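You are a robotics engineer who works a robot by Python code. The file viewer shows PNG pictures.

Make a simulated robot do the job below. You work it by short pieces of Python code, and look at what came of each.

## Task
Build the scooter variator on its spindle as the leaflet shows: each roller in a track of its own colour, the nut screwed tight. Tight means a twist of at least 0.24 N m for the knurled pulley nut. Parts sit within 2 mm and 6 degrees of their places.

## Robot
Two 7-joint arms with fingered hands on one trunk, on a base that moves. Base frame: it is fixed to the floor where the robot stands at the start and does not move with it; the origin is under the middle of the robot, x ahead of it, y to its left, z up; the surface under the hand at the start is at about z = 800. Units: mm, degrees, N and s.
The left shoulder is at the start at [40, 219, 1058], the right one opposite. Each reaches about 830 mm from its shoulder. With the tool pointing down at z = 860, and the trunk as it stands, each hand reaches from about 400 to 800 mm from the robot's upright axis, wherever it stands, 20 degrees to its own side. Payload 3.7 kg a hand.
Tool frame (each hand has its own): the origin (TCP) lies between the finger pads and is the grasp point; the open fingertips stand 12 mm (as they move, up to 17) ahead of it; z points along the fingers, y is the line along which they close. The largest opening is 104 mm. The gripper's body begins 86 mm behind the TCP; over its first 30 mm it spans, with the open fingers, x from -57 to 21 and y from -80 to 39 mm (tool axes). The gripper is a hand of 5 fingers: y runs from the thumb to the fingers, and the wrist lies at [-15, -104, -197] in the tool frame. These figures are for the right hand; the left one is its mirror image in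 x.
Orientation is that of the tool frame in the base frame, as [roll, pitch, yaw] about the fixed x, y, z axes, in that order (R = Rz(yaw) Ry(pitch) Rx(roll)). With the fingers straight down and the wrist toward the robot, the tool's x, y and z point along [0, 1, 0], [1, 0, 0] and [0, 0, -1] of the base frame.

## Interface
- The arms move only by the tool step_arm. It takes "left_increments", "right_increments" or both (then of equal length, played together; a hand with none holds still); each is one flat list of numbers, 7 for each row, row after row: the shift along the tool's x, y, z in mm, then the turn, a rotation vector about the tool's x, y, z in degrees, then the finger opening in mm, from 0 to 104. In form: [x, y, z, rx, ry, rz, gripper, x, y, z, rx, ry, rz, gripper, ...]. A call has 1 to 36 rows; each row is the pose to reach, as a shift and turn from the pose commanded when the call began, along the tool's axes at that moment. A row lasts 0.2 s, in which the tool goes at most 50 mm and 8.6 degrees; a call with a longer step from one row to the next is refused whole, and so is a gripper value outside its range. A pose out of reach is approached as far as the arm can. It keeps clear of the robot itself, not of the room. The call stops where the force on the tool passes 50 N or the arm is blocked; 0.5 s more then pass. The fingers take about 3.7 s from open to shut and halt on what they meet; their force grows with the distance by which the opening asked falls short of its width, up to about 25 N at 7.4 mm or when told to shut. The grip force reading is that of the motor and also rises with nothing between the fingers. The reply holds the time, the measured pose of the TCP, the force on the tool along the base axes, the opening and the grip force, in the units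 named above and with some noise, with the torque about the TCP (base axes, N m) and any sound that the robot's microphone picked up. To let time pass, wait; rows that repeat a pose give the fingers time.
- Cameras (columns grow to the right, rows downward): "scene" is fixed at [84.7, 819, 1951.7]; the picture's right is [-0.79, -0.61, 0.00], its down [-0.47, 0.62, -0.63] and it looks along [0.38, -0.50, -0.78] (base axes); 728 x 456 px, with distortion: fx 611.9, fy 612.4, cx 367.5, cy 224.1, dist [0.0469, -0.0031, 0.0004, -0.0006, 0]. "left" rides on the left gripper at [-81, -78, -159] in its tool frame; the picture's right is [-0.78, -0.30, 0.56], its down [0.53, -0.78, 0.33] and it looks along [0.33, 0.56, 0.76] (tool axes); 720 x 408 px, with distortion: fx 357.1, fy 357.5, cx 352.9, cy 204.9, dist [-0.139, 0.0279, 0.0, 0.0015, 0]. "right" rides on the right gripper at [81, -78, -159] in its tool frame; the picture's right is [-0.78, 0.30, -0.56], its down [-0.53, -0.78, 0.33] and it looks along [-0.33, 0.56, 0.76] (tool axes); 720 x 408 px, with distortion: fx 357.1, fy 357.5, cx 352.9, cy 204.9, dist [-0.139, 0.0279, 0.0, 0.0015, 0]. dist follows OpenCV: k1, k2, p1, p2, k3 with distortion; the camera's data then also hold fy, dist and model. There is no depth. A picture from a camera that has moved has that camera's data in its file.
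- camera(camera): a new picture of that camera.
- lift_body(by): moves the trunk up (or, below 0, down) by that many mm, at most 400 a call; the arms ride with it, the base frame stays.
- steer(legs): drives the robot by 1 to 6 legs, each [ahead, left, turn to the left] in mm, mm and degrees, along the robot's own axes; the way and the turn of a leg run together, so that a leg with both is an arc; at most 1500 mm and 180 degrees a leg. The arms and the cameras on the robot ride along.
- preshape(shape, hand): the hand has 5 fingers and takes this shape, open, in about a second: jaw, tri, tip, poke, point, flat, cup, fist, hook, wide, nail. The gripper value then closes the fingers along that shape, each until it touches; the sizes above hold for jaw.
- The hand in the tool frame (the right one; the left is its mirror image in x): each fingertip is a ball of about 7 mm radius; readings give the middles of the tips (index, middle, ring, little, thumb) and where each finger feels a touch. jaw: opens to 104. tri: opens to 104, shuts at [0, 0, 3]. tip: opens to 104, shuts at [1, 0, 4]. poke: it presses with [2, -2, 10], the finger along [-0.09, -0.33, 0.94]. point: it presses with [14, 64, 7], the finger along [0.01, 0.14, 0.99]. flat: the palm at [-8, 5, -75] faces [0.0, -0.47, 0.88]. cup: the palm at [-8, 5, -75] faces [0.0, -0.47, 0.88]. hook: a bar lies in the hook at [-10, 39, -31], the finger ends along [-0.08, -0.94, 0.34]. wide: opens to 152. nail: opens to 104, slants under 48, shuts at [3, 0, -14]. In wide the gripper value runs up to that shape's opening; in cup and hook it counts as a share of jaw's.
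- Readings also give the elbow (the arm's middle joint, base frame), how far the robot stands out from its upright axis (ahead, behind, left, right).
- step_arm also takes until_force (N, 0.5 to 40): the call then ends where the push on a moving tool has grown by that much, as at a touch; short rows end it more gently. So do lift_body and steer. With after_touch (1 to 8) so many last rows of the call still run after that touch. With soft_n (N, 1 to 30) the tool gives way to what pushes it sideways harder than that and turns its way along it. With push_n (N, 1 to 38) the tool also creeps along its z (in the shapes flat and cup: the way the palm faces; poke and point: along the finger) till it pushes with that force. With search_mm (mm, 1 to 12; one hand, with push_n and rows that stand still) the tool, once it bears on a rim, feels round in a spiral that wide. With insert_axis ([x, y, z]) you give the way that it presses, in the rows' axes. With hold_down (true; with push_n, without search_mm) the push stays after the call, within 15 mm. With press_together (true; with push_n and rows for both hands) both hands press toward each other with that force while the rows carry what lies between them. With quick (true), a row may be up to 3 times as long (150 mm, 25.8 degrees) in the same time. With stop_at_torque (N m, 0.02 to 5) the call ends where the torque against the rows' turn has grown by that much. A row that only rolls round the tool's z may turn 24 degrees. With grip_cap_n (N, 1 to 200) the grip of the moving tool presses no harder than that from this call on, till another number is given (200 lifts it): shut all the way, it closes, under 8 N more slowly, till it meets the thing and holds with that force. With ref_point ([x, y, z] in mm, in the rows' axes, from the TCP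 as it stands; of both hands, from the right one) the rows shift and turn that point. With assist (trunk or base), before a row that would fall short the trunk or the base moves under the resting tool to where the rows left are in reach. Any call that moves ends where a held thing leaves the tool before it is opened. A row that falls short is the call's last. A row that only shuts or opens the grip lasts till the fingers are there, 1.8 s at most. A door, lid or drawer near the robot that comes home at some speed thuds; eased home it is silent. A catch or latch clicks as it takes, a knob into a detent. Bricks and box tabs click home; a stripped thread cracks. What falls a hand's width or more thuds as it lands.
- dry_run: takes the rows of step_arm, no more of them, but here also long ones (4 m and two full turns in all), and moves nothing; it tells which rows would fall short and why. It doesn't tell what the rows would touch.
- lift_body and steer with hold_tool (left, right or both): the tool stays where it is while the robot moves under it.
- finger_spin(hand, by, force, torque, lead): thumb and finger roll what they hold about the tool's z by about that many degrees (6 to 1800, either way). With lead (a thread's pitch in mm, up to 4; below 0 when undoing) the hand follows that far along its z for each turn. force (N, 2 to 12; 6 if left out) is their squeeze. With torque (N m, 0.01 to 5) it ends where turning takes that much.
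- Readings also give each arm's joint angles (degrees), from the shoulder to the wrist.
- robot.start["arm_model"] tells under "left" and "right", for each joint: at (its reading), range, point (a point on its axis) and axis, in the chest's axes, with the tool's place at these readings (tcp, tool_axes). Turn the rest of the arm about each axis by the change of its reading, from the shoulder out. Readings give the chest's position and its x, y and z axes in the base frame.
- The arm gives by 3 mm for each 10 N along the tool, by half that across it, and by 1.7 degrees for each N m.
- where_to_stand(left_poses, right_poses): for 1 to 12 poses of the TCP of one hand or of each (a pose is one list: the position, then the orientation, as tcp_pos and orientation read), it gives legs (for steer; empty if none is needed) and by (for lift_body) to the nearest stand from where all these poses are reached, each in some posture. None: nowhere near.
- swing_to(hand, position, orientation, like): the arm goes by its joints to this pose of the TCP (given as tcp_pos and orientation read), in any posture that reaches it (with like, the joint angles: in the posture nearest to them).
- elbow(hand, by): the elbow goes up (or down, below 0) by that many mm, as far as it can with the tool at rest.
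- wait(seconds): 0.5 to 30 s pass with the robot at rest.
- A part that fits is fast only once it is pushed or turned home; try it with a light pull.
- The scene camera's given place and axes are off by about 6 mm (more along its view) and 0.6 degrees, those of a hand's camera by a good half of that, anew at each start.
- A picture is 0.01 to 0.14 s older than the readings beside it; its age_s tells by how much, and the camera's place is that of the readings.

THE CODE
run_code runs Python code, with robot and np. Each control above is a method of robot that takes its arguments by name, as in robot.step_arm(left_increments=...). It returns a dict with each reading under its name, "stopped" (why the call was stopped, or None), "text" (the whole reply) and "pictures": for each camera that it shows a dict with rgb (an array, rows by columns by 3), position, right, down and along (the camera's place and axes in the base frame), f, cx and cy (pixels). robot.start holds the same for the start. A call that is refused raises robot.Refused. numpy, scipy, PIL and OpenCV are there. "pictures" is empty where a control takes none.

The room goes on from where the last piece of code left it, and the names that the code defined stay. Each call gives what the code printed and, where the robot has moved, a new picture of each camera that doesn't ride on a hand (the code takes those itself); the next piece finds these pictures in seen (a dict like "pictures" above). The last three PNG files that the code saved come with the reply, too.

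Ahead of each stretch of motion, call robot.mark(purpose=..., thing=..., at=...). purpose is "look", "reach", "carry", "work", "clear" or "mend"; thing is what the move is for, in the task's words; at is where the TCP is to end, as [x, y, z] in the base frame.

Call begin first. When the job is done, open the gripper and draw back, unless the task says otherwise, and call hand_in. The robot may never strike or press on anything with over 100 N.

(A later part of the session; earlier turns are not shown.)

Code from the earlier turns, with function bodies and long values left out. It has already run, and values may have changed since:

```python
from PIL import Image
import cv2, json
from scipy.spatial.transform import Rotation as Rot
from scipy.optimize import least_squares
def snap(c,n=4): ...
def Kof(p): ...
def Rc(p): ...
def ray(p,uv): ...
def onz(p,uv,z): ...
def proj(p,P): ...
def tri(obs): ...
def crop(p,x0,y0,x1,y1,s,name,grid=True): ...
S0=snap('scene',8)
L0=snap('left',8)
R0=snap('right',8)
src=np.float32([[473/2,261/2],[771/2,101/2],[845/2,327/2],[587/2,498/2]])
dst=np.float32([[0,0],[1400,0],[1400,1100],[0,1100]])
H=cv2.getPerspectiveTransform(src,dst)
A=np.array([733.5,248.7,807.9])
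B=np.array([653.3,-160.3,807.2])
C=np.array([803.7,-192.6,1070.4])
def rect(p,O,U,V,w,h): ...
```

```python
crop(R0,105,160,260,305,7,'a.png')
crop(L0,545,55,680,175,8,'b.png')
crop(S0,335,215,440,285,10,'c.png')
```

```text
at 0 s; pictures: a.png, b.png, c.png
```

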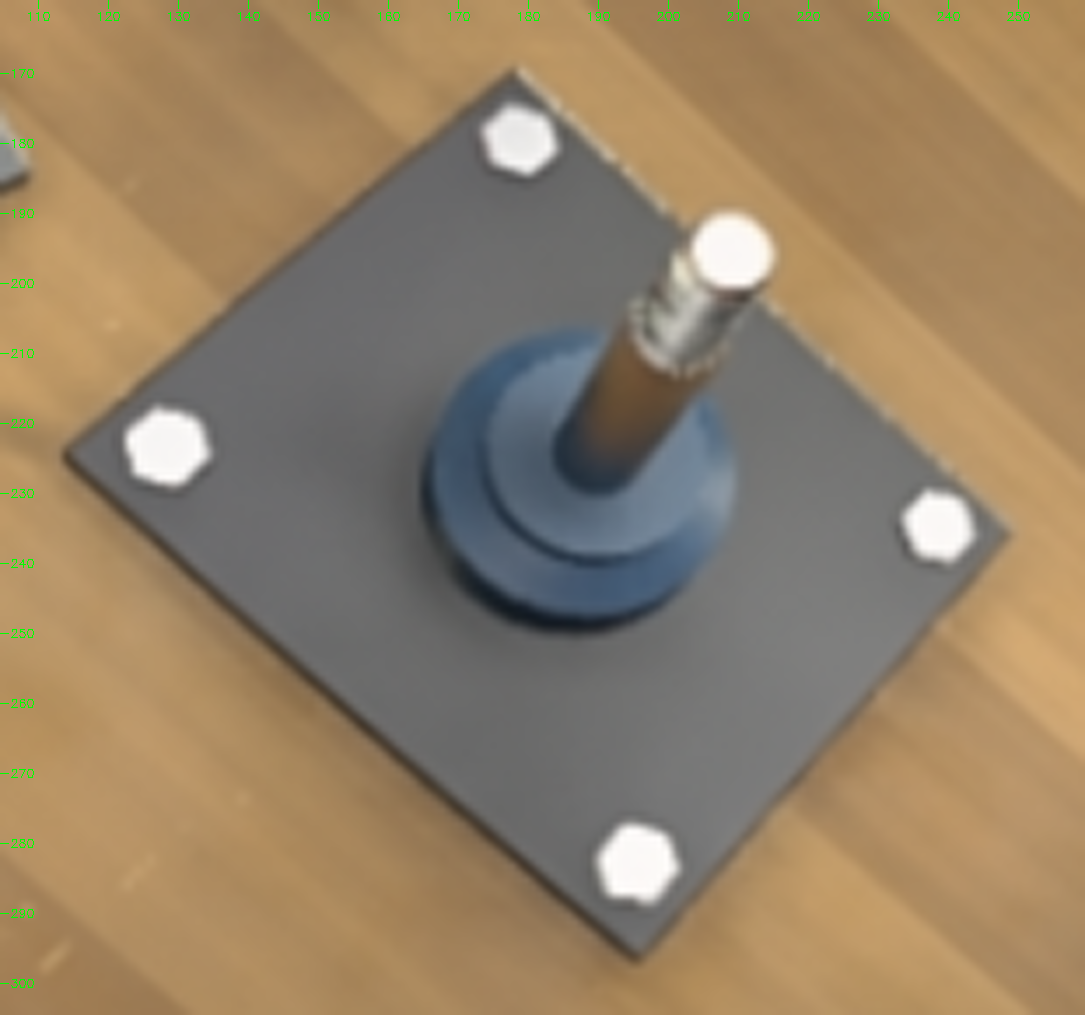

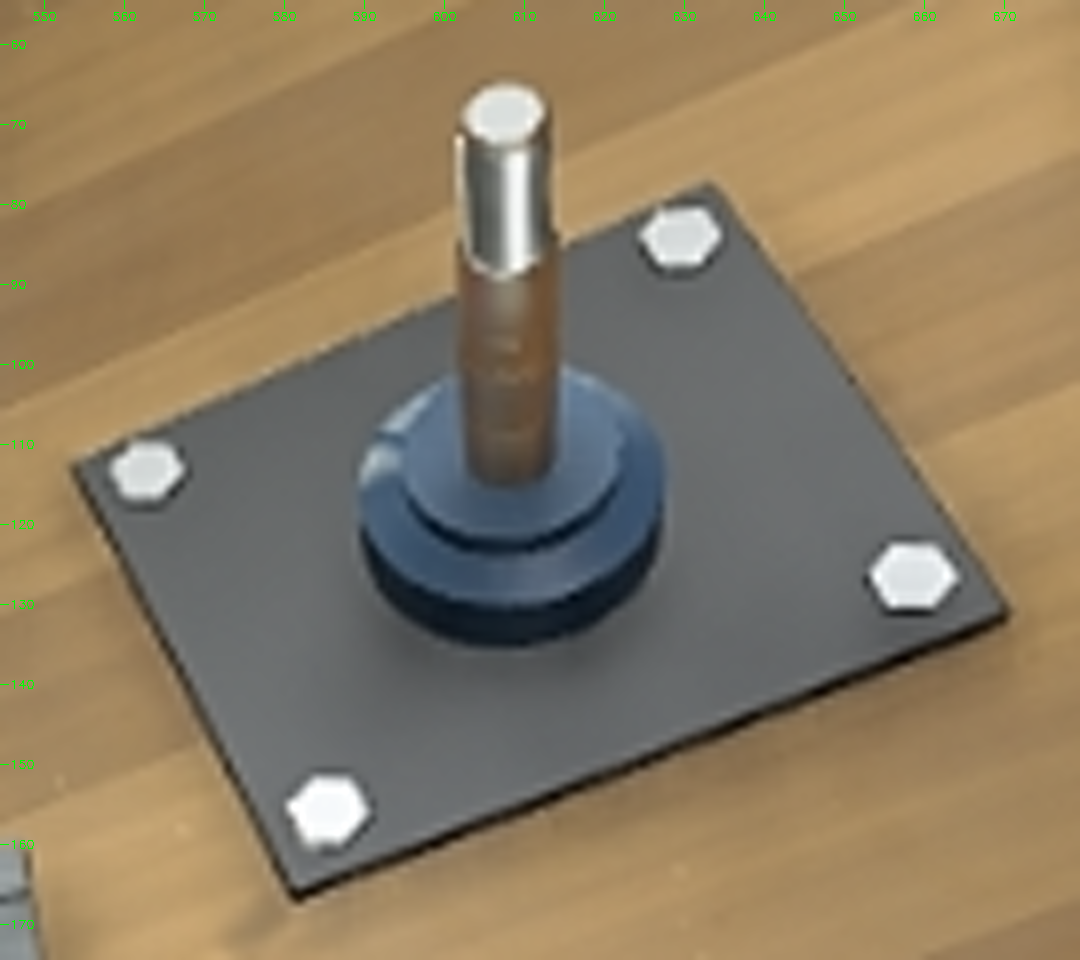

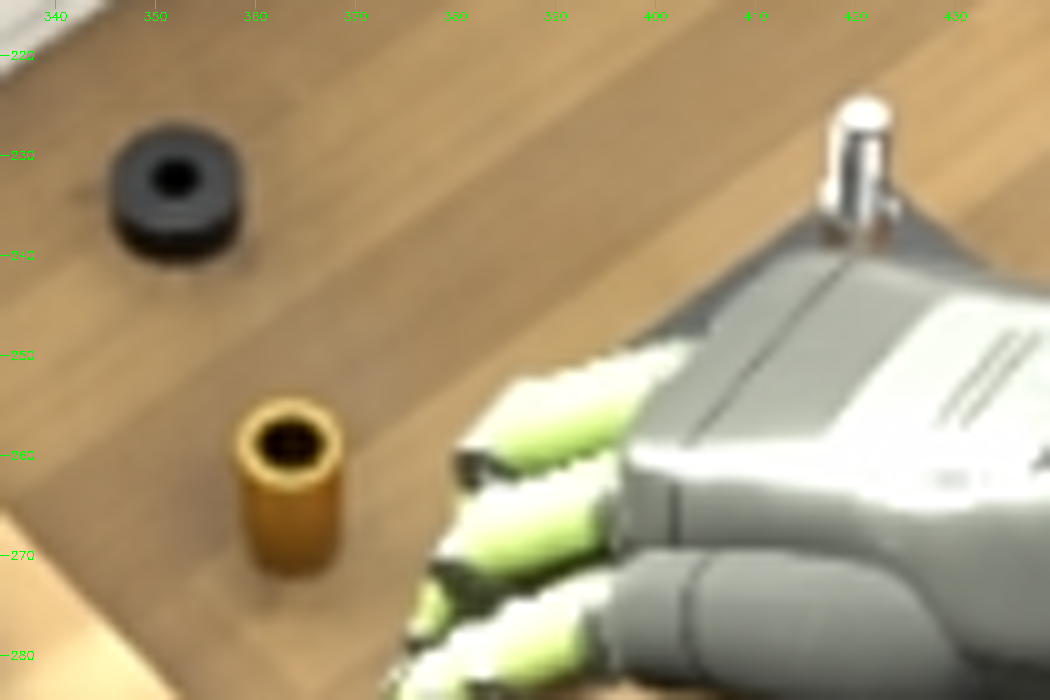

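```python
def cp(x0,y0,s): return lambda X,Y:(x0+X/s-.5,y0+Y/s-.5)
PICS={'S0':('scene',S0),'L0':('left',L0),'R0':('right',R0)}
OBS=[]
def add(pic,f,d):
    for k,v in d.items(): OBS.append((pic,k,np.array(f(*v))))
add('R0',cp(0,0,5),dict(washer=(696,302),sleeve=(799,610),nut=(1141,592),bNR=(541,589),bFR=(914,374),tFL=(263,452),tFR=(545,920),tNR=(167,1101),w1a=(183,101),w1b=(223,128),w2a=(551,54),w2b=(546,82)))
add('R0',cp(105,160,7),dict(b1=(519,139),b2=(167,446),b3=(938,526),b4=(638,863),sp=(732,250)))
add('L0',cp(545,55,8),dict(b1=(146,470),b2=(328,810),b3=(681,236),b4=(913,576),sp=(504,113)))
add('L0',cp(340,30,6),dict(fixed=(227,211),washer=(701,516),sleeve=(1052,477),nut=(1094,222),bFR=(803,372),bNR=(926,703),bNL=(222,987),bFL=(172,678),tFL=(725,876),tFR=(1248,783),tNR=(1291,1101),tNL=(738,1170),ramp=(352,704),w1a=(418,840),w1b=(446,821),w2a=(435,582),w2b=(461,589)))
add('S0',cp(190,210,6),dict(fixed=(190,178),washer=(777,368),sleeve=(1044,296),nut=(975,136),bFR=(795,264),bNR=(992,465),bNL=(492,815),bFL=(303,580),tFL=(898,612),tFR=(1222,470),tNR=(1333,646),tNL=(1004,801),ramp=(552,548),sp=(1388,99),w1a=(648,640),w1b=(668,620),w2a=(566,448),w2b=(594,451)))
add('R0',cp(290,245,9),dict(hub=(512,498)))
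add('S0',cp(425,160,14),dict(hub=(532,425)))
add('S0',cp(0,0,2),dict(lB=(845,327),lC=(771,101)))
add('R0',cp(0,0,2),dict(lB=(771,463),lC=(1088,209)))
CAL={c:np.zeros(6) for c in ['scene','left','right']}
def corr(p,e):
    R=Rc(p).T
    q=dict(p); q['position']=p['position']+R@e[:3]
    R2=R@Rot.from_rotvec(np.radians(e[3:])).as_matrix()
    q['right'],q['down'],q['along']=R2.T
    return q
def C(name): c,p=PICS[name]; return corr(p,CAL[c])
PRI={}
def bundle(verbose=True):
    global PT
    from collections import Counter
    cnt=Counter(o[1] for o in OBS)
    names=sorted(n for n in cnt if cnt[n]>1)
    P0=[tri([(C(o[0]),o[2]) for o in OBS if o[1]==n])[0] for n in names]
    cams=list(CAL); pn=list(PICS)
    sig={'scene':np.array([4,4,7,.4,.4,.4]),'left':np.array([2.2,2.2,3.5,.25,.25,.25])};sig['right']=sig['left']
    idx={k:[o for o in OBS if o[0]==k and o[1] in names] for k in pn}
    def res(x):
        E=x[:18].reshape(3,6);F=x[18:18+6*len(pn)].reshape(-1,6);P=x[18+6*len(pn):].reshape(-1,3)
        r=[]
        for j,k in enumerate(pn):
            if not idx[k]: continue
            c,p=PICS[k]; q=corr(p,E[cams.index(c)]+F[j])
            r.append(((proj(q,[P[names.index(o[1])] for o in idx[k]])-[o[2] for o in idx[k]])/0.35).ravel())
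        r+= [E[i]/sig[c] for i,c in enumerate(cams)]
        r.append((F/np.array([.3,.3,.3,.05,.05,.05])).ravel())
        for n,(v,s) in PRI.items(): r.append((P[names.index(n)]-v)/s)
        return np.concatenate(r)
    x0=np.concatenate([CAL[c] for c in cams]+[np.zeros(6*len(pn))]+P0)
    s=least_squares(res,x0,loss='soft_l1',f_scale=2)
    cov=np.sqrt(np.diag(np.linalg.inv(s.jac.T@s.jac)))
    for i,c in enumerate(cams): CAL[c]=s.x[6*i:6*i+6]; print(c,CAL[c].round(2),cov[6*i:6*i+6].round(2))
    P=s.x[18+6*len(pn):].reshape(-1,3); sd=cov[18+6*len(pn):].reshape(-1,3)
    PT=dict(zip(names,P))
    if verbose:
        for i,n in enumerate(names): print(n,PT[n].round(1),sd[i].round(1),[(o[0],*np.round(proj(C(o[0]),PT[n])[0]-o[2],1).tolist()) for o in OBS if o[1]==n])
np.set_printoptions(suppress=True,linewidth=200)
bundle()
```

```text
scene [-1.62  0.32  8.36 -0.    0.11  0.63] [3.62 3.37 7.89 0.17 0.19 0.21]
left [-3.65  0.41 -3.54 -0.11 -0.35 -0.08] [2.45 1.82 2.8  0.19 0.22 0.18]
right [ 0.43  2.21  5.84 -0.05  0.12 -0.25] [1.93 2.1  3.58 0.2  0.21 0.19]
b1 [540.  137.2 808.1] [3.9 2.7 6.3] [('R0', 0.0, 0.1), ('L0', -0.1, 0.0)]
b2 [463.2 153.6 807.6] [3.4 2.6 6.2] [('R0', 0.1, 0.1), ('L0', -0.1, 0.0)]
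b3 [519.5  40.4 808. ] [3.8 3.1 6.5] [('R0', 0.1, 0.0), ('L0', -0.1, 0.0)]
b4 [442.6  56.6 807.2] [3.3 3.  6.4] [('R0', 0.1, 0.0), ('L0', -0.1, 0.0)]
bFL [726.3 432.7 808. ] [5.4 3.4 6.4] [('L0', -0.1, -0.1), ('S0', 0.0, 0.1)]
bFR [675.  219.2 807.5] [4.9 2.7 6.2] [('R0', 0.1, -0.1), ('L0', 0.1, 0.3), ('S0', -0.0, -0.2)]
bNL [610.5 460.4 806.9] [4.5 3.4 6.2] [('L0', -0.0, 0.4), ('S0', -0.2, -0.4)]
bNR [557.9 247.3 807.9] [4.  2.6 6.1] [('R0', 0.1, -0.0), ('L0', 0.1, -0.0), ('S0', 0.0, 0.2)]
fixed [877.4 335.4 825.1] [6.9 3.2 6.5] [('L0', -0.1, 0.0), ('S0', 0.0, -0.0)]
hub [ 509.6 -124.1  826.6] [4.6 5.8 9.1] [('R0', 0.2, -0.2), ('S0', 0.3, 0.3)]
lB [ 653.6 -162.4  805.4] [6.  5.9 8.3] [('S0', -0.1, -0.7), ('R0', -0.3, 0.2)]
lC [ 798.6 -191.2 1069.4] [6.1 4.9 4.5] [('S0', -0.1, 0.2), ('R0', 0.2, 0.1)]
nut [653.1 134.  814.9] [4.8 2.8 6.2] [('R0', 0.2, -0.0), ('L0', -0.1, 0.1), ('S0', 0.1, 0.1)]
ramp [651.7 379.1 832. ] [4.7 3.  6. ] [('L0', -0.1, 0.0), ('S0', 0.0, 0.0)]
sleeve [575.3 191.9 837.7] [4.1 2.5 5.9] [('R0', 0.1, 0.1), ('L0', -0.3, -0.1), ('S0', 0.1, 0.1)]
sp [492.   97.  920.9] [3.5 2.6 5.2] [('R0', 0.1, 0.1), ('L0', -0.2, -0.1), ('S0', 0.1, 0.2)]
tFL [548.3 315.6 806.1] [3.9 2.7 6. ] [('R0', -0.1, 0.1), ('L0', 0.2, -0.1), ('S0', -0.2, 0.1)]
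tFR [490.3 197.  805.5] [3.5 2.5 6.1] [('R0', -0.0, 0.3), ('L0', -0.3, -0.1), ('S0', -0.1, -0.1)]
tNL [472.6 351.8 806.6] [3.5 2.8 6.1] [('L0', -0.0, 0.2), ('S0', -0.1, -0.2)]
tNR [416.1 233.  804.8] [3.1 2.5 6. ] [('R0', 0.1, -0.0), ('L0', -0.1, 0.2), ('S0', 0.1, -0.1)]
w1a [604.3 383.1 822.5] [4.3 2.9 5.9] [('R0', 0.1, 0.2), ('L0', -0.4, 0.1), ('S0', 0.1, -0.0)]
w1b [604.7 372.9 822. ] [4.3 2.9 5.9] [('R0', -0.1, 0.2), ('L0', -0.1, -0.1), ('S0', -0.1, -0.0)]
w2a [680.5 341.  822.3] [4.9 2.9 6. ] [('R0', 0.0, 0.1), ('L0', -0.2, -0.2), ('S0', 0.1, 0.2)]
w2b [671.9 335.6 822.3] [4.8 2.8 6. ] [('R0', 0.0, 0.2), ('L0', -0.2, -0.1), ('S0', 0.0, 0.0)]
washer [642.8 267.2 821. ] [4.6 2.6 6. ] [('R0', -0.0, 0.1), ('L0', -0.1, 0.0), ('S0', -0.0, -0.1)]
at 0 s; pictures: none, as the robot has not moved
```

```python
def circ(c,r,n=90):
    t=np.linspace(0,2*np.pi,n); return np.array(c)+np.stack([r*np.cos(t),r*np.sin(t),0*t],1)
def over(p,center,half,s,curves,name=None,pts=[]):
    u,v=proj(p,center)[0] if len(center)==3 else center
    Hh,W=p['rgb'].shape[:2]
    x0=max(0,int(u-half));y0=max(0,int(v-half));x1=min(W,int(u+half));y1=min(Hh,int(v+half))
    im=crop(p,x0,y0,x1,y1,s,None)
    cols=[(255,0,255),(0,255,255),(255,255,0),(0,255,0),(255,0,0)]
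    for i,cv in enumerate(curves):
        q=(proj(p,cv)-[x0,y0]+.5)*s
        cv2.polylines(im,[np.int32(q*16)],False,cols[i%5],1,cv2.LINE_AA,4)
    for P in pts:
        q=(proj(p,P)[0]-[x0,y0]+.5)*s
        cv2.drawMarker(im,(int(q[0]),int(q[1])),(0,255,0),cv2.MARKER_CROSS,12,1)
    if name: Image.fromarray(im).save(name); print(name,'crop',x0,y0,s)
    return im
def side(ims,name):
    h=max(i.shape[0] for i in ims)
    Image.fromarray(np.hstack([np.pad(i,((0,h-i.shape[0]),(0,4),(0,0))) for i in ims])).save(name)
f=PT['fixed'];h=PT['hub'];rp=PT['ramp']
cv=[circ(f,7.5),circ(f-[0,0,11],56),circ(f-[0,0,14],56)]
side([over(C('L0'),f,36,10,cv),over(C('S0'),f,36,10,cv)],'a.png')
cv=[circ(h,11),circ(h,15),circ(h-[0,0,0],55),circ(h-[0,0,18],55)]
side([over(C('R0'),h,55,7,cv),over(C('S0'),h,36,10,cv)],'b.png')
cv=[circ(rp,6.5),circ(rp-[0,0,2],14),circ(rp-[0,0,11],52)]
side([over(C('L0'),rp,36,10,cv),over(C('S0'),rp,36,10,cv)],'c.png')
```

```text
at 0 s; pictures: a.png, b.png, c.png
```

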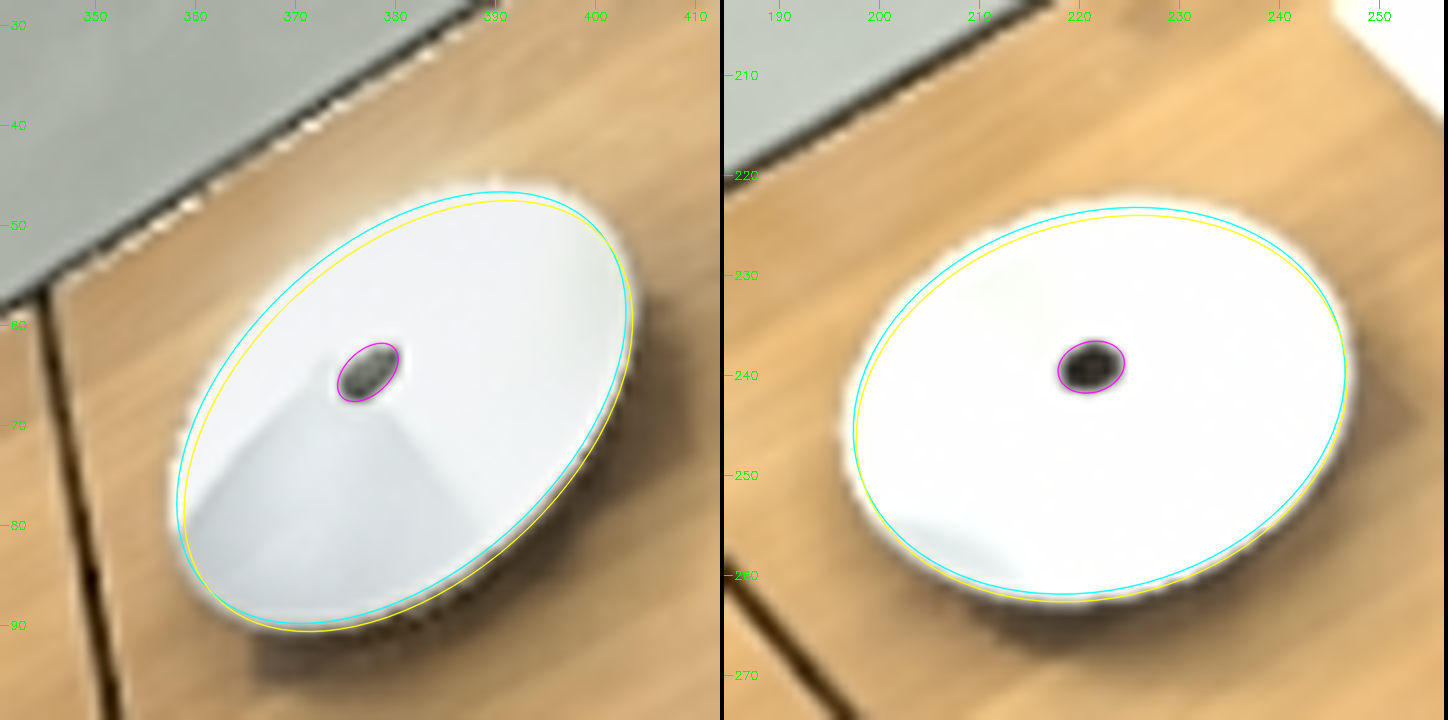

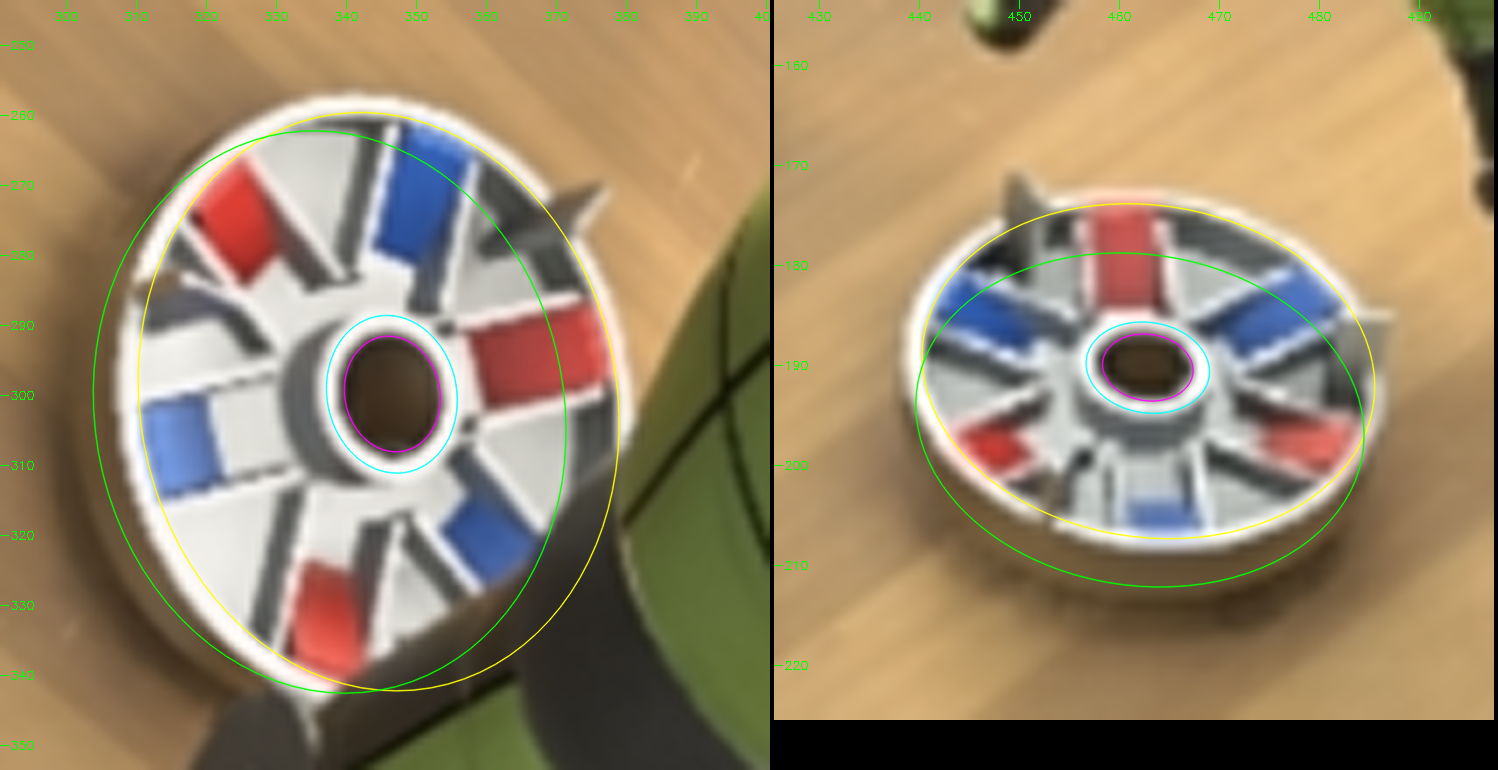

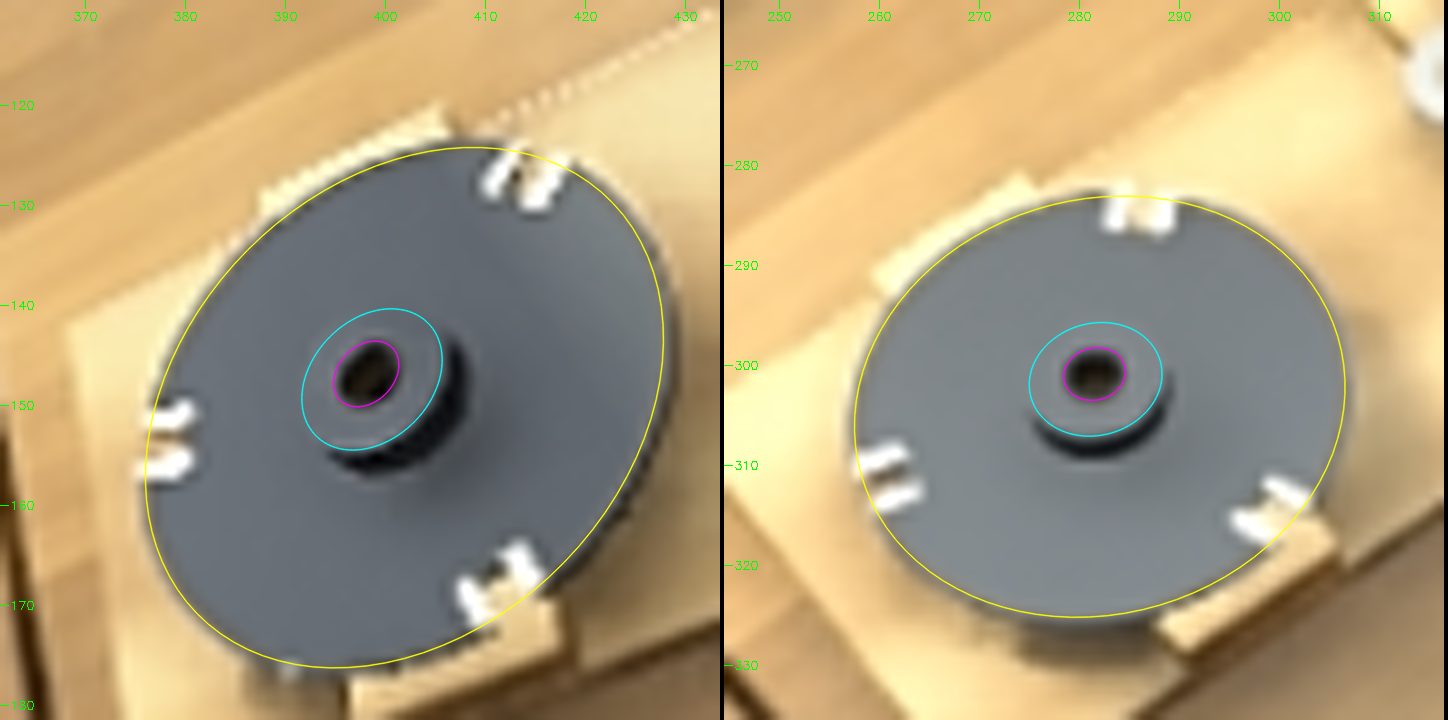

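```python
for uv in [(1436,355),(770,568)]: print('edge',onz(C('L0'),cp(0,0,2)(*uv),802).round(0))
for uv in [(1143,410),(628,830)]: print('edgeS',onz(C('S0'),cp(0,0,2)(*uv),802).round(0))
print('leg',onz(C('L0'),cp(0,0,2)(1015,612),0).round(0),onz(C('S0'),cp(0,0,2)(990,705),0).round(0))
for z in (100,200,300): print('base front',onz(C('R0'),cp(0,0,2)(200,770),z).round(0),onz(C('L0'),cp(0,0,2)(1300,665),z).round(0))
def ori(a): return [180,0,90+a]   # a = heading of the tool's y (thumb->fingers)
def pose(P,a): return [float(v) for v in P]+ori(a)
def wts(l=None,r=None):
    k={}
    if l:k['left_poses']=l
    if r:k['right_poses']=r
    o=robot.where_to_stand(**k); print(o['text']); return o
for a in (0,-15,-30):
    wts([pose([877,335,812],a)])
wts([pose([877,335,812],-15),pose([492,97,845],-40),pose([492,97,950],-40)])
wts([pose([877,335,812],-15),pose([492,97,845],-40),pose([492,97,950],-40),pose([652,379,830],-15)],[pose([510,-124,815],20),pose([492,97,870],40),pose([450,245,815],64),pose([490,325,815],64),pose([468,89,880],108),pose([497,122,880],-12)])
r=robot.camera(camera='scene'); print(r['text'])
```

```text
edge [350.  49. 802.]
edge [455. 511. 802.]
edgeS [ 283. -261.  802.]
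edgeS [448. 519. 802.]
leg [481. 458.   0.] [ 339. -236.    0.]
base front [247.  78. 100.] [221. 134. 100.]
base front [256.  80. 200.] [222. 146. 200.]
base front [265.  82. 300.] [224. 159. 300.]
legs: [[300.0, 75.0, 0.0]]
by: 0.0
legs: [[300.0, 75.0, 0.0]]
by: 0.0
legs: [[300.0, 75.0, 0.0]]
by: 0.0
legs: [[225.0, 225.0, 0.0], [0.0, 0.0, -15.0]]
by: 0.0
legs: [[225.0, 225.0, 0.0], [0.0, 0.0, -15.0]]
by: 100.0
taken
at 0 s; pictures: scene
```

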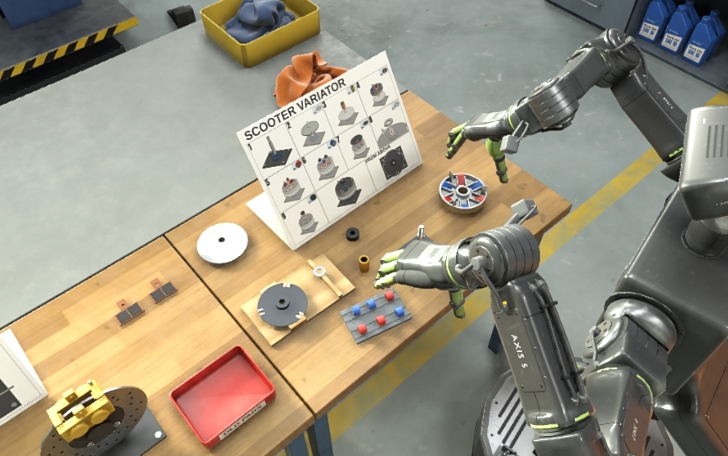

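```python
print(r.keys())
AM=robot.start['arm_model']
def rod(a,t):
    K=np.array([[0,-a[2],a[1]],[a[2],0,-a[0]],[-a[1],a[0],0]]); return np.eye(3)+np.sin(t)*K+(1-np.cos(t))*K@K
AMn={h:dict(at=np.array(m['at']),pt=np.array(m['point']),ax=np.array(m['axis'])/np.linalg.norm(m['axis'],axis=1)[:,None],tcp=np.array(m['tcp']),R=np.array(m['tool_axes']).T,rng=np.array(m['range'])) for h,m in AM.items()}
def fk(h,q):
    m=AMn[h];R=np.eye(3);t=np.zeros(3);pts=[]
    for i in range(7):
        pts.append(R@m['pt'][i]+t)
        Ri=rod(m['ax'][i],np.radians(q[i]-m['at'][i])); t=t+R@(m['pt'][i]-Ri@m['pt'][i]);R=R@Ri
    return R@m['tcp']+t,R@m['R'],np.array(pts)
def Rm(o): return Rot.from_euler('xyz',o,degrees=True).as_matrix()
def Rz(a): return Rot.from_euler('z',a,degrees=True).as_matrix()
def Rt(a): return Rm(ori(a))
def ik(h,P,R,stand,q0=None):
    x,y,hd,dz=stand
    Rb=Rz(hd); Pc=Rb.T@(np.array(P)-[x+2.8,y+3.7,1057+dz]); Rcc=Rb.T@R
    m=AMn[h]; mid=m['rng'].mean(1); hw=(m['rng'][:,1]-m['rng'][:,0])/2
    def res(q):
        p,Rr,_=fk(h,q)
        return np.concatenate([p-Pc,300*Rot.from_matrix(Rr@Rcc.T).as_rotvec(),1.0*((q-mid)/hw)**4])
    s=least_squares(res,np.clip(m['at'] if q0 is None else q0,m['rng'][:,0]+.1,m['rng'][:,1]-.1),bounds=(m['rng'][:,0],m['rng'][:,1]),max_nfev=60)
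    pts=fk(h,s.x)[2]@Rb.T+[x+2.8,y+3.7,1057+dz]
    return s.x,np.linalg.norm(s.fun[:6]),np.min(hw-abs(s.x-mid)),pts
for h in AMn:
    p=AMn[h]['pt'];print(np.linalg.norm(p[3]-p[1]),np.linalg.norm(p[5]-p[3]),AMn[h]['R'].T@(p[5]-AMn[h]['tcp']))
for st in [(0,0,0,0),(100,100,-12,0),(130,200,-12,0),(130,200,-12,-50),(160,200,-12,0),(130,200,-25,0),(100,250,-30,0)]:
    print(st)
    for h,P,a in [('left',[877,335,812],-10),('left',[877,335,900],-10),('left',[492,97,845],-50),('left',[492,97,950],-50),('left',[652,379,830],-10),('right',[510,-124,815],20),('right',[492,97,870],50),('right',[450,245,815],64),('right',[490,325,815],64),('right',[468,89,880],108),('right',[497,122,880],-12)]:
        q,e,mg,pts=ik(h,P,Rt(a),st); print('  ',h,P,a,q.round(0),round(e,1),round(mg),pts[3].round(0))
```

```text
dict_keys(['stopped', 'text', 'taken', 'pictures'])
317.84662968167527 293.4421578437563 [  15.00345 -104.39995 -197.216  ]
317.83948779218736 293.4250330152491 [ -15.0077  -104.45303 -197.30256]
(0, 0, 0, 0)
   left [877, 335, 812] -10 [ 81.  13. -41.   8.  55. -41. -23.] 118.8 6 [ 353.  280. 1027.]
   left [877, 335, 900] -10 [-66. 147.  40.  53. 130. -26.  -4.] 166.3 0 [ 298.  383. 1155.]
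   left [492, 97, 845] -50 [-61. 143.  48. 107.  97. -26.  16.] 0.0 4 [ 280.  398. 1173.]
   left [492, 97, 950] -50 [-53. 141.  58. 104. 112. -40.   6.] 0.0 6 [ 253.  409. 1203.]
   left [652, 379, 830] -10 [ 65.  44. -47.  61.  64. -66.  -3.] 0.0 49 [264. 431. 972.]
   right [510, -124, 815] 20 [  90.   45.  -98.  111. -124.   58. -124.] 0.0 33 [ 279. -430. 1053.]
   right [492, 97, 870] 50 [ 100.   13. -101.   92. -102.   50. -144.] 0.0 28 [ 352. -271. 1107.]
   right [450, 245, 815] 64 [  90.  -11.  -99.   70. -101.   47. -157.] 0.0 12 [ 350. -138. 1052.]
   right [490, 325, 815] 64 [  83.  -23.  -90.   47. -102.   48. -172.] 29.1 0 [ 324.  -75. 1022.]
   right [468, 89, 880] 108 [ 124.   -7. -147.   72. -163.  -52.  -94.] 0.0 0 [ 313. -167. 1217.]
   right [497, 122, 880] -12 [ 105.   -8. -104.   80. -109.   84.  -78.] 0.0 15 [ 344. -155. 1134.]
(100, 100, -12, 0)
   left [877, 335, 812] -10 [ 74.  31. -50.  34.  57. -58.  -1.] 0.0 32 [485. 396. 994.]
   left [877, 335, 900] -10 [-66. 147.  35.  48. 132. -37.   3.] 18.8 0 [ 470.  414. 1154.]
   left [492, 97, 845] -50 [-57. 142.  50. 134.  55. -40.  74.] 0.0 5 [ 445.  442. 1187.]
   left [492, 97, 950] -50 [-45. 137.  60. 131.  87. -46.  53.] 0.0 10 [ 405.  468. 1225.]
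   left [652, 379, 830] -10 [ 39.  75. -36. 111.  60. -66.  34.] 0.0 33 [320. 589. 994.]
   right [510, -124, 815] 20 [  89.   55.  -98.  123. -121.   55. -134.] 0.0 21 [ 239. -404. 1050.]
   right [492, 97, 870] 50 [ 103.   20. -102.  114. -105.   48. -139.] 0.0 30 [ 367. -272. 1123.]
   right [450, 245, 815] 64 [  95.   -5. -102.  101. -112.   46. -139.] 0.0 18 [ 412. -141. 1079.]
   right [490, 325, 815] 64 [  88.  -19.  -97.   77. -106.   49. -153.] 0.0 4 [ 408.  -63. 1045.]
   right [468, 89, 880] 108 [ 135.   -4. -146.   97. -157.  -45. -108.] 0.0 1 [ 333. -135. 1268.]
   right [497, 122, 880] -12 [ 113.   -3. -105.  109. -107.   82.  -65.] 0.0 20 [ 388. -146. 1179.]
(130, 200, -12, 0)
   left [877, 335, 812] -10 [-66. 147.  35.  72.  97. -25.  44.] 47.3 0 [ 500.  514. 1154.]
   left [877, 335, 900] -10 [-66. 147.  48.  63. 102. -41.  31.] 20.9 0 [ 500.  511. 1158.]
   left [492, 97, 845] -50 [-66. 147.  64. 131.  57. -47.  77.] 49.3 0 [ 499.  509. 1163.]
   left [492, 97, 950] -50 [-66. 147.  84. 127.  77. -61.  64.] 28.3 0 [ 497.  508. 1169.]
   left [652, 379, 830] -10 [-45. 127.  26. 121.  56. -41.  83.] 0.0 20 [ 417.  620. 1185.]
   right [510, -124, 815] 20 [  89.   73.  -98.  122. -109.   48. -156.] 0.0 16 [ 175. -335. 1052.]
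   right [492, 97, 870] 50 [ 102.   41. -101.  126. -102.   48. -151.] 0.0 18 [ 327. -262. 1106.]
   right [450, 245, 815] 64 [  99.   13. -107.  120. -117.   42. -135.] 0.0 24 [ 419. -135. 1101.]
   right [490, 325, 815] 64 [  97.   -2. -104.  102. -109.   43. -141.] 0.0 21 [ 440.  -58. 1089.]
   right [468, 89, 880] 108 [ 138.   10. -147.  110. -164.  -41. -111.] 40.5 0 [ 335. -109. 1279.]
   right [497, 122, 880] -12 [ 116.   15. -108.  128. -111.   80.  -64.] 0.0 16 [ 388. -143. 1188.]
(130, 200, -12, -50)
   left [877, 335, 812] -10 [-66. 147.  42.  67. 101. -34.  36.] 29.7 0 [ 500.  513. 1106.]
   left [877, 335, 900] -10 [-66. 147.  57.  58. 101. -50.  27.] 15.3 0 [ 500.  510. 1111.]
   left [492, 97, 845] -50 [-66. 147.  74. 130.  67. -54.  70.] 35.9 0 [ 498.  508. 1116.]
   left [492, 97, 950] -50 [-63. 147.  90. 124.  86. -65.  60.] 27.6 0 [ 490.  509. 1135.]
   left [652, 379, 830] -10 [-38. 124.  30. 121.  68. -46.  72.] 0.0 23 [ 397.  632. 1144.]
   right [510, -124, 815] 20 [  92.   73.  -92.  122. -102.   55. -159.] 0.0 13 [ 172. -335. 1011.]
   right [492, 97, 870] 50 [ 101.   42.  -90.  125.  -94.   57. -154.] 0.0 18 [ 324. -264. 1056.]
   right [450, 245, 815] 64 [ 106.   14. -103.  121. -106.   43. -138.] 0.0 23 [ 409. -138. 1089.]
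   right [490, 325, 815] 64 [ 102.   -1. -100.  103. -101.   46. -144.] 0.0 22 [ 434.  -62. 1069.]
   right [468, 89, 880] 108 [  64.    9.  -33.  129.  -80.  115. -172.] 149.1 0 [ 403. -117.  886.]
   right [497, 122, 880] -12 [ 123.   17. -104.  126. -102.   80.  -70.] 0.0 18 [ 367. -148. 1170.]
(160, 200, -12, 0)
   left [877, 335, 812] -10 [-66. 147.  36.  75.  93. -27.  49.] 25.7 0 [ 530.  514. 1154.]
   left [877, 335, 900] -10 [-66. 147.  50.  66.  99. -43.  35.] 0.0 0 [ 529.  513. 1159.]
   left [492, 97, 845] -50 [-66. 147.  65. 136.  55. -49.  81.] 54.7 0 [ 529.  509. 1163.]
   left [492, 97, 950] -50 [-66. 147.  86. 132.  77. -63.  69.] 33.9 0 [ 527.  508. 1170.]
   left [652, 379, 830] -10 [-42. 124.  24. 127.  52. -45.  86.] 0.0 17 [ 435.  631. 1184.]
   right [510, -124, 815] 20 [  85.   78.  -94.  128. -111.   49. -156.] 0.0 16 [ 176. -338. 1047.]
   right [492, 97, 870] 50 [ 102.   43. -101.  133. -105.   50. -145.] 0.0 11 [ 347. -270. 1104.]
   right [450, 245, 815] 64 [  96.   13. -105.  126. -122.   48. -130.] 0.0 18 [ 450. -138. 1084.]
   right [490, 325, 815] 64 [  96.   -1. -103.  108. -115.   47. -134.] 0.0 22 [ 470.  -60. 1084.]
   right [468, 89, 880] 108 [ 141.   11. -147.  117. -164.  -38. -110.] 36.0 0 [ 352. -113. 1290.]
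   right [497, 122, 880] -12 [ 119.   14. -109.  133. -110.   81.  -58.] 0.0 11 [ 414. -136. 1202.]
(130, 200, -25, 0)
   left [877, 335, 812] -10 [ 58.  51. -45.  71.  49. -68.  27.] 0.0 47 [531. 520. 960.]
   left [877, 335, 900] -10 [-54. 133.  33.  72. 102. -39.  35.] 0.0 12 [ 530.  505. 1176.]
   left [492, 97, 845] -50 [-63. 147.  59. 136.  52. -58.  93.] 0.0 0 [ 554.  421. 1173.]
   left [492, 97, 950] -50 [-48. 143.  68. 133.  80. -58.  77.] 0.0 4 [ 519.  456. 1229.]
   left [652, 379, 830] -10 [-14.  83.  11. 130.  52. -70.  59.] 0.0 14 [ 404.  665. 1022.]
   right [510, -124, 815] 20 [  96.   51. -106.  111. -103.   43. -160.] 0.0 12 [ 168. -317. 1072.]
   right [492, 97, 870] 50 [ 100.   25.  -99.  115.  -95.   46. -161.] 0.0 11 [ 289. -243. 1107.]
   right [450, 245, 815] 64 [ 102.   -0. -108.  111. -105.   35. -147.] 0.0 23 [ 367. -126. 1115.]
   right [490, 325, 815] 64 [  91.  -14.  -99.   92. -103.   45. -157.] 0.0 9 [ 390.  -57. 1061.]
   right [468, 89, 880] 108 [ 134.   -4. -147.   96. -161.  -54. -117.] 0.0 0 [ 304.  -84. 1266.]
   right [497, 122, 880] -12 [ 113.    4. -104.  118. -113.   77.  -73.] 0.0 26 [ 340. -143. 1175.]
(100, 250, -30, 0)
   left [877, 335, 812] -10 [ 71.  54. -66.  65.  57. -61.  33.] 0.0 54 [ 537.  536. 1000.]
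   left [877, 335, 900] -10 [-57. 135.  33.  65. 104. -41.  35.] 0.0 9 [ 530.  509. 1170.]
   left [492, 97, 845] -50 [-66. 147.  60. 128.  56. -58.  89.] 0.0 0 [ 546.  431. 1162.]
   left [492, 97, 950] -50 [-51. 145.  67. 125.  79. -59.  75.] 0.0 2 [ 516.  459. 1221.]
   left [652, 379, 830] -10 [ 17.  83. -20. 127.  50. -74.  64.] 0.0 17 [ 430.  679. 1021.]
   right [510, -124, 815] 20 [ 101.   41. -114.   96.  -90.   36. -172.] 13.7 0 [ 144. -250. 1096.]
   right [492, 97, 870] 50 [  99.   23.  -99.  107.  -90.   46. -172.] 19.8 0 [ 230. -198. 1101.]
   right [450, 245, 815] 64 [  95.    4. -103.  104.  -94.   40. -171.] 0.0 1 [ 301. -116. 1080.]
   right [490, 325, 815] 64 [  94.  -12. -102.   88.  -90.   40. -172.] 2.1 0 [ 334.  -34. 1077.]
   right [468, 89, 880] 108 [ 129.   -6. -147.   83. -164.  -63. -118.] 15.0 0 [ 269.  -48. 1242.]
   right [497, 122, 880] -12 [ 108.    8. -103.  112. -115.   73.  -87.] 0.0 31 [ 276. -131. 1150.]
at 0 s; pictures: none, as the robot has not moved
```

```python
sp=PT['sp']
def at(P,z): return np.array([P[0],P[1],z],float)
cv=[circ(sp,5.2),circ(at(sp,886),7),circ(at(sp,828),18),circ(at(sp,817),26),circ(at(sp,828),7),circ(at(sp,805),26)]
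side([over(C('L0'),at(sp,865),42,9,cv),over(C('R0'),at(sp,850),42,9,cv)],'a.png')
s_=PT['sleeve']; cv=[circ(s_,10.5),circ(s_,7.3),circ(at(s_,802),10.5)]
side([over(C(k),at(s_,820),22,11,cv) for k in ['L0','R0','S0']],'b.png')
n_=PT['nut']; w_=PT['washer']; cv=[circ(n_,15),circ(n_,5.3),circ(at(n_,802),15),circ(w_,14),circ(w_,6.5)]
side([over(C(k),P,17,11,cv) for k in ['L0','R0'] for P in (n_,w_)],'c.png')
```

```text
at 0 s; pictures: a.png, b.png, c.png
```

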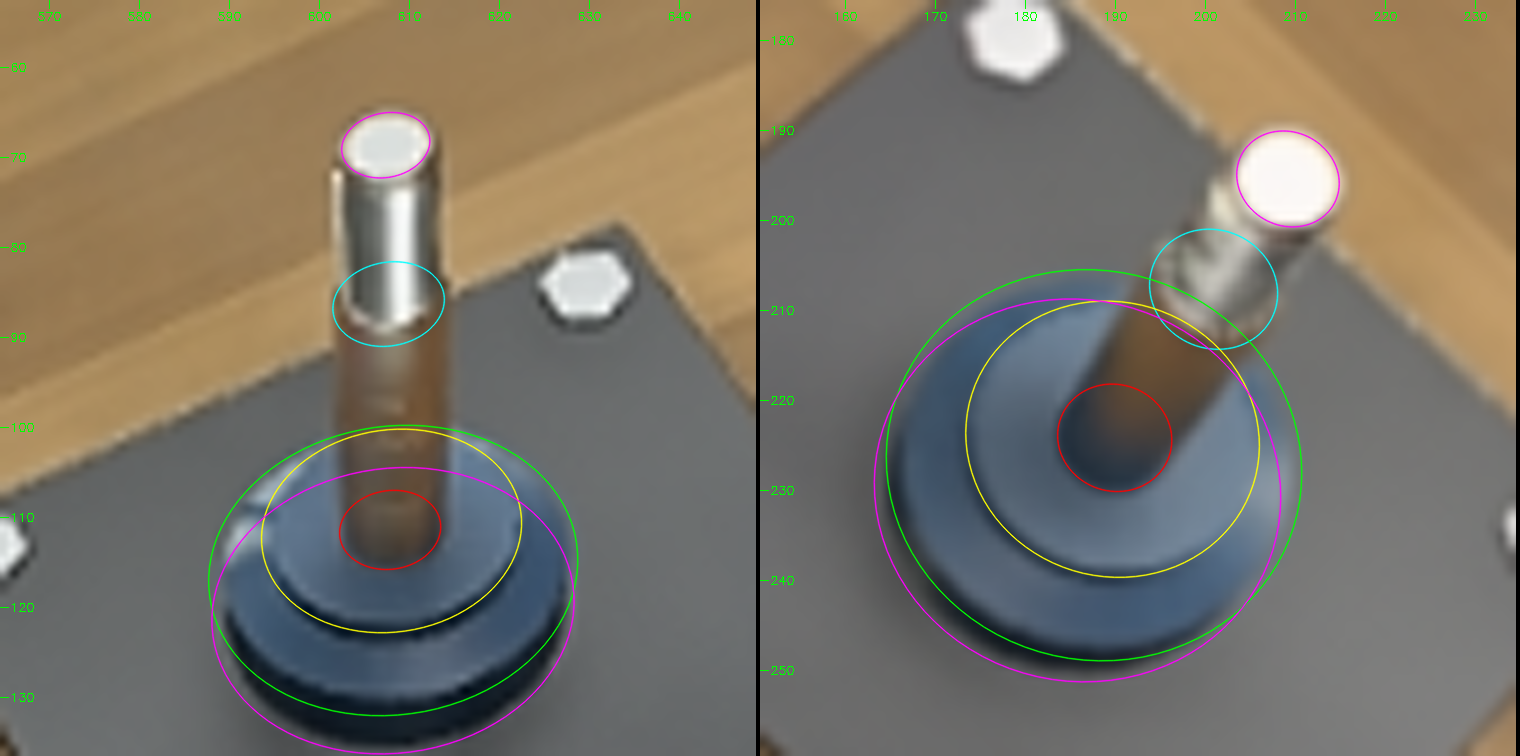

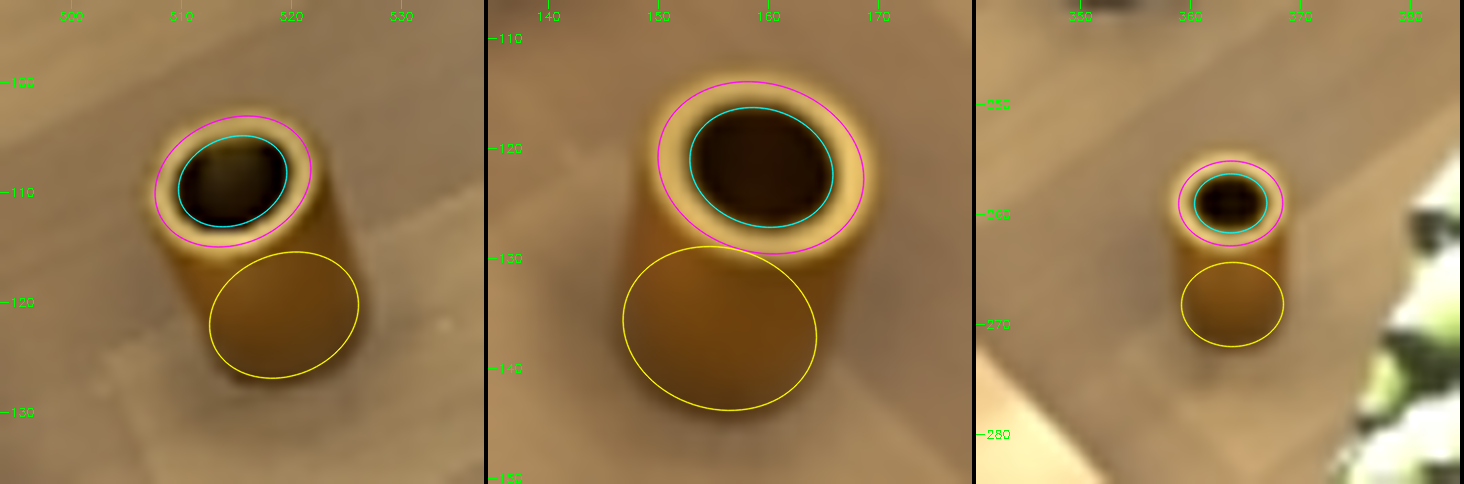

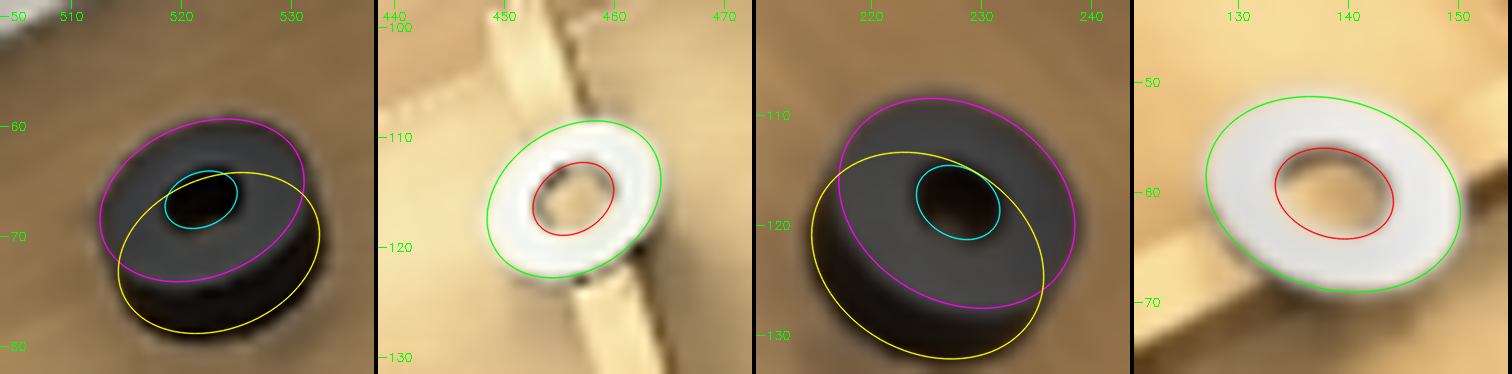

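```python
import time
Q0={'left':[[65,44,-47,61,64,-66,-3],[90,45,-98,111,60,-58,56],[21,116,24,110,115,-88,29]],'right':[[100,13,-101,92,-102,50,-144],[70,40,-60,92,-110,70,-120]]}
def best(h,P,R,st):
    o=[ik(h,P,R,st,q) for q in Q0[h]]
    return max(o,key=lambda t:t[2]-100*(t[1]>1)-t[1])
tests=[('left',[877,335,812],-15),('left',[492,97,840],-50),('left',[492,97,950],-50),('left',[652,379,830],-10),('left',[450,245,815],-116),('left',[490,325,815],-116),('left',[468,89,880],-72),('right',[510,-124,815],20),('right',[492,97,870],50),('right',[450,245,815],64),('right',[520,305,815],64),('right',[475,330,815],64),('right',[468,89,880],108),('right',[497,122,880],-12)]
t0=time.time()
for st in [(70,120,-12,0),(100,120,-12,0),(80,170,-12,0),(90,150,-20,0),(80,150,-12,50),(100,150,0,0)]:
    print(st,[(round(o[1]),round(o[2])) for o in [best(h,P,Rt(a),st) for h,P,a in tests]])
st=(80,150,-12,0)
for h,P,a in tests:
    q,e,mg,pts=best(h,P,Rt(a),st); print('  ',h,P,a,q.round(0),round(e,1),round(mg),pts[3].round(0))
print(time.time()-t0)
```

```text
(70, 120, -12, 0) [(13, 6), (0, 18), (0, 21), (0, 39), (0, 28), (0, 37), (0, 20), (0, 29), (0, 24), (0, 21), (0, 4), (0, 6), (0, 0), (0, 24)]
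(100, 120, -12, 0) [(0, 30), (0, 12), (0, 15), (0, 32), (0, 21), (0, 32), (0, 14), (0, 22), (0, 28), (0, 21), (0, 10), (0, 7), (0, 0), (0, 23)]
(80, 170, -12, 0) [(3, 6), (0, 22), (0, 25), (0, 35), (0, 26), (0, 35), (0, 24), (0, 21), (0, 18), (0, 27), (0, 7), (0, 15), (23, 0), (0, 30)]
(90, 150, -20, 0) [(0, 43), (0, 11), (0, 14), (0, 27), (0, 17), (0, 27), (0, 13), (0, 24), (0, 16), (0, 19), (0, 1), (0, 4), (0, 1), (0, 22)]
(80, 150, -12, 50) [(9, 6), (0, 21), (0, 20), (0, 37), (0, 28), (0, 38), (0, 22), (0, 29), (0, 26), (0, 25), (0, 8), (0, 11), (17, 0), (0, 29)]
(100, 150, 0, 0) [(24, 6), (0, 26), (0, 28), (0, 41), (0, 31), (0, 41), (0, 28), (0, 15), (0, 16), (0, 26), (0, 28), (0, 24), (58, 0), (0, 19)]
   left [877, 335, 812] -15 [ 85.  17. -86.   8.  97. -49. -17.] 3.6 6 [ 483.  368. 1032.]
   left [492, 97, 840] -50 [ 82.  38. -86. 124.  56. -69.  53.] 0.0 20 [ 459.  479. 1024.]
   left [492, 97, 950] -50 [103.  38. -86. 122.  77. -70.  51.] 0.0 22 [ 454.  478. 1120.]
   left [652, 379, 830] -10 [ 64.  69. -64. 108.  58. -66.  43.] 0.0 36 [ 343.  618. 1010.]
   left [450, 245, 815] -116 [ 62.  61. -65. 119. 107. -72. -53.] 0.0 25 [372. 590. 987.]
   left [490, 325, 815] -116 [ 64.  70. -67. 109. 116. -77. -71.] 0.0 35 [ 341.  619. 1010.]
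   left [468, 89, 880] -72 [ 85.  39. -80. 123.  75. -64.  26.] 0.0 21 [ 458.  484. 1038.]
   right [510, -124, 815] 20 [  92.   59. -101.  116. -113.   48. -146.] 0.0 26 [ 198. -364. 1059.]
   right [492, 97, 870] 50 [ 102.   28. -102.  113. -100.   47. -151.] 0.0 21 [ 325. -260. 1113.]
   right [450, 245, 815] 64 [  99.    3. -107.  104. -107.   39. -144.] 0.0 26 [ 384. -133. 1101.]
   right [520, 305, 815] 64 [  90.   -9.  -99.   79.  -97.   45. -165.] 0.0 7 [ 393.  -70. 1056.]
   right [475, 330, 815] 64 [  91.  -11. -100.   85. -104.   46. -152.] 0.0 12 [ 393.  -55. 1061.]
   right [468, 89, 880] 108 [ 132.    2. -147.   95. -164.  -49. -108.] 6.9 0 [ 316. -125. 1258.]
   right [497, 122, 880] -12 [ 113.    6. -107.  112. -110.   79.  -70.] 0.0 29 [ 361. -146. 1174.]
17.042997121810913
at 0 s; pictures: none, as the robot has not moved
```

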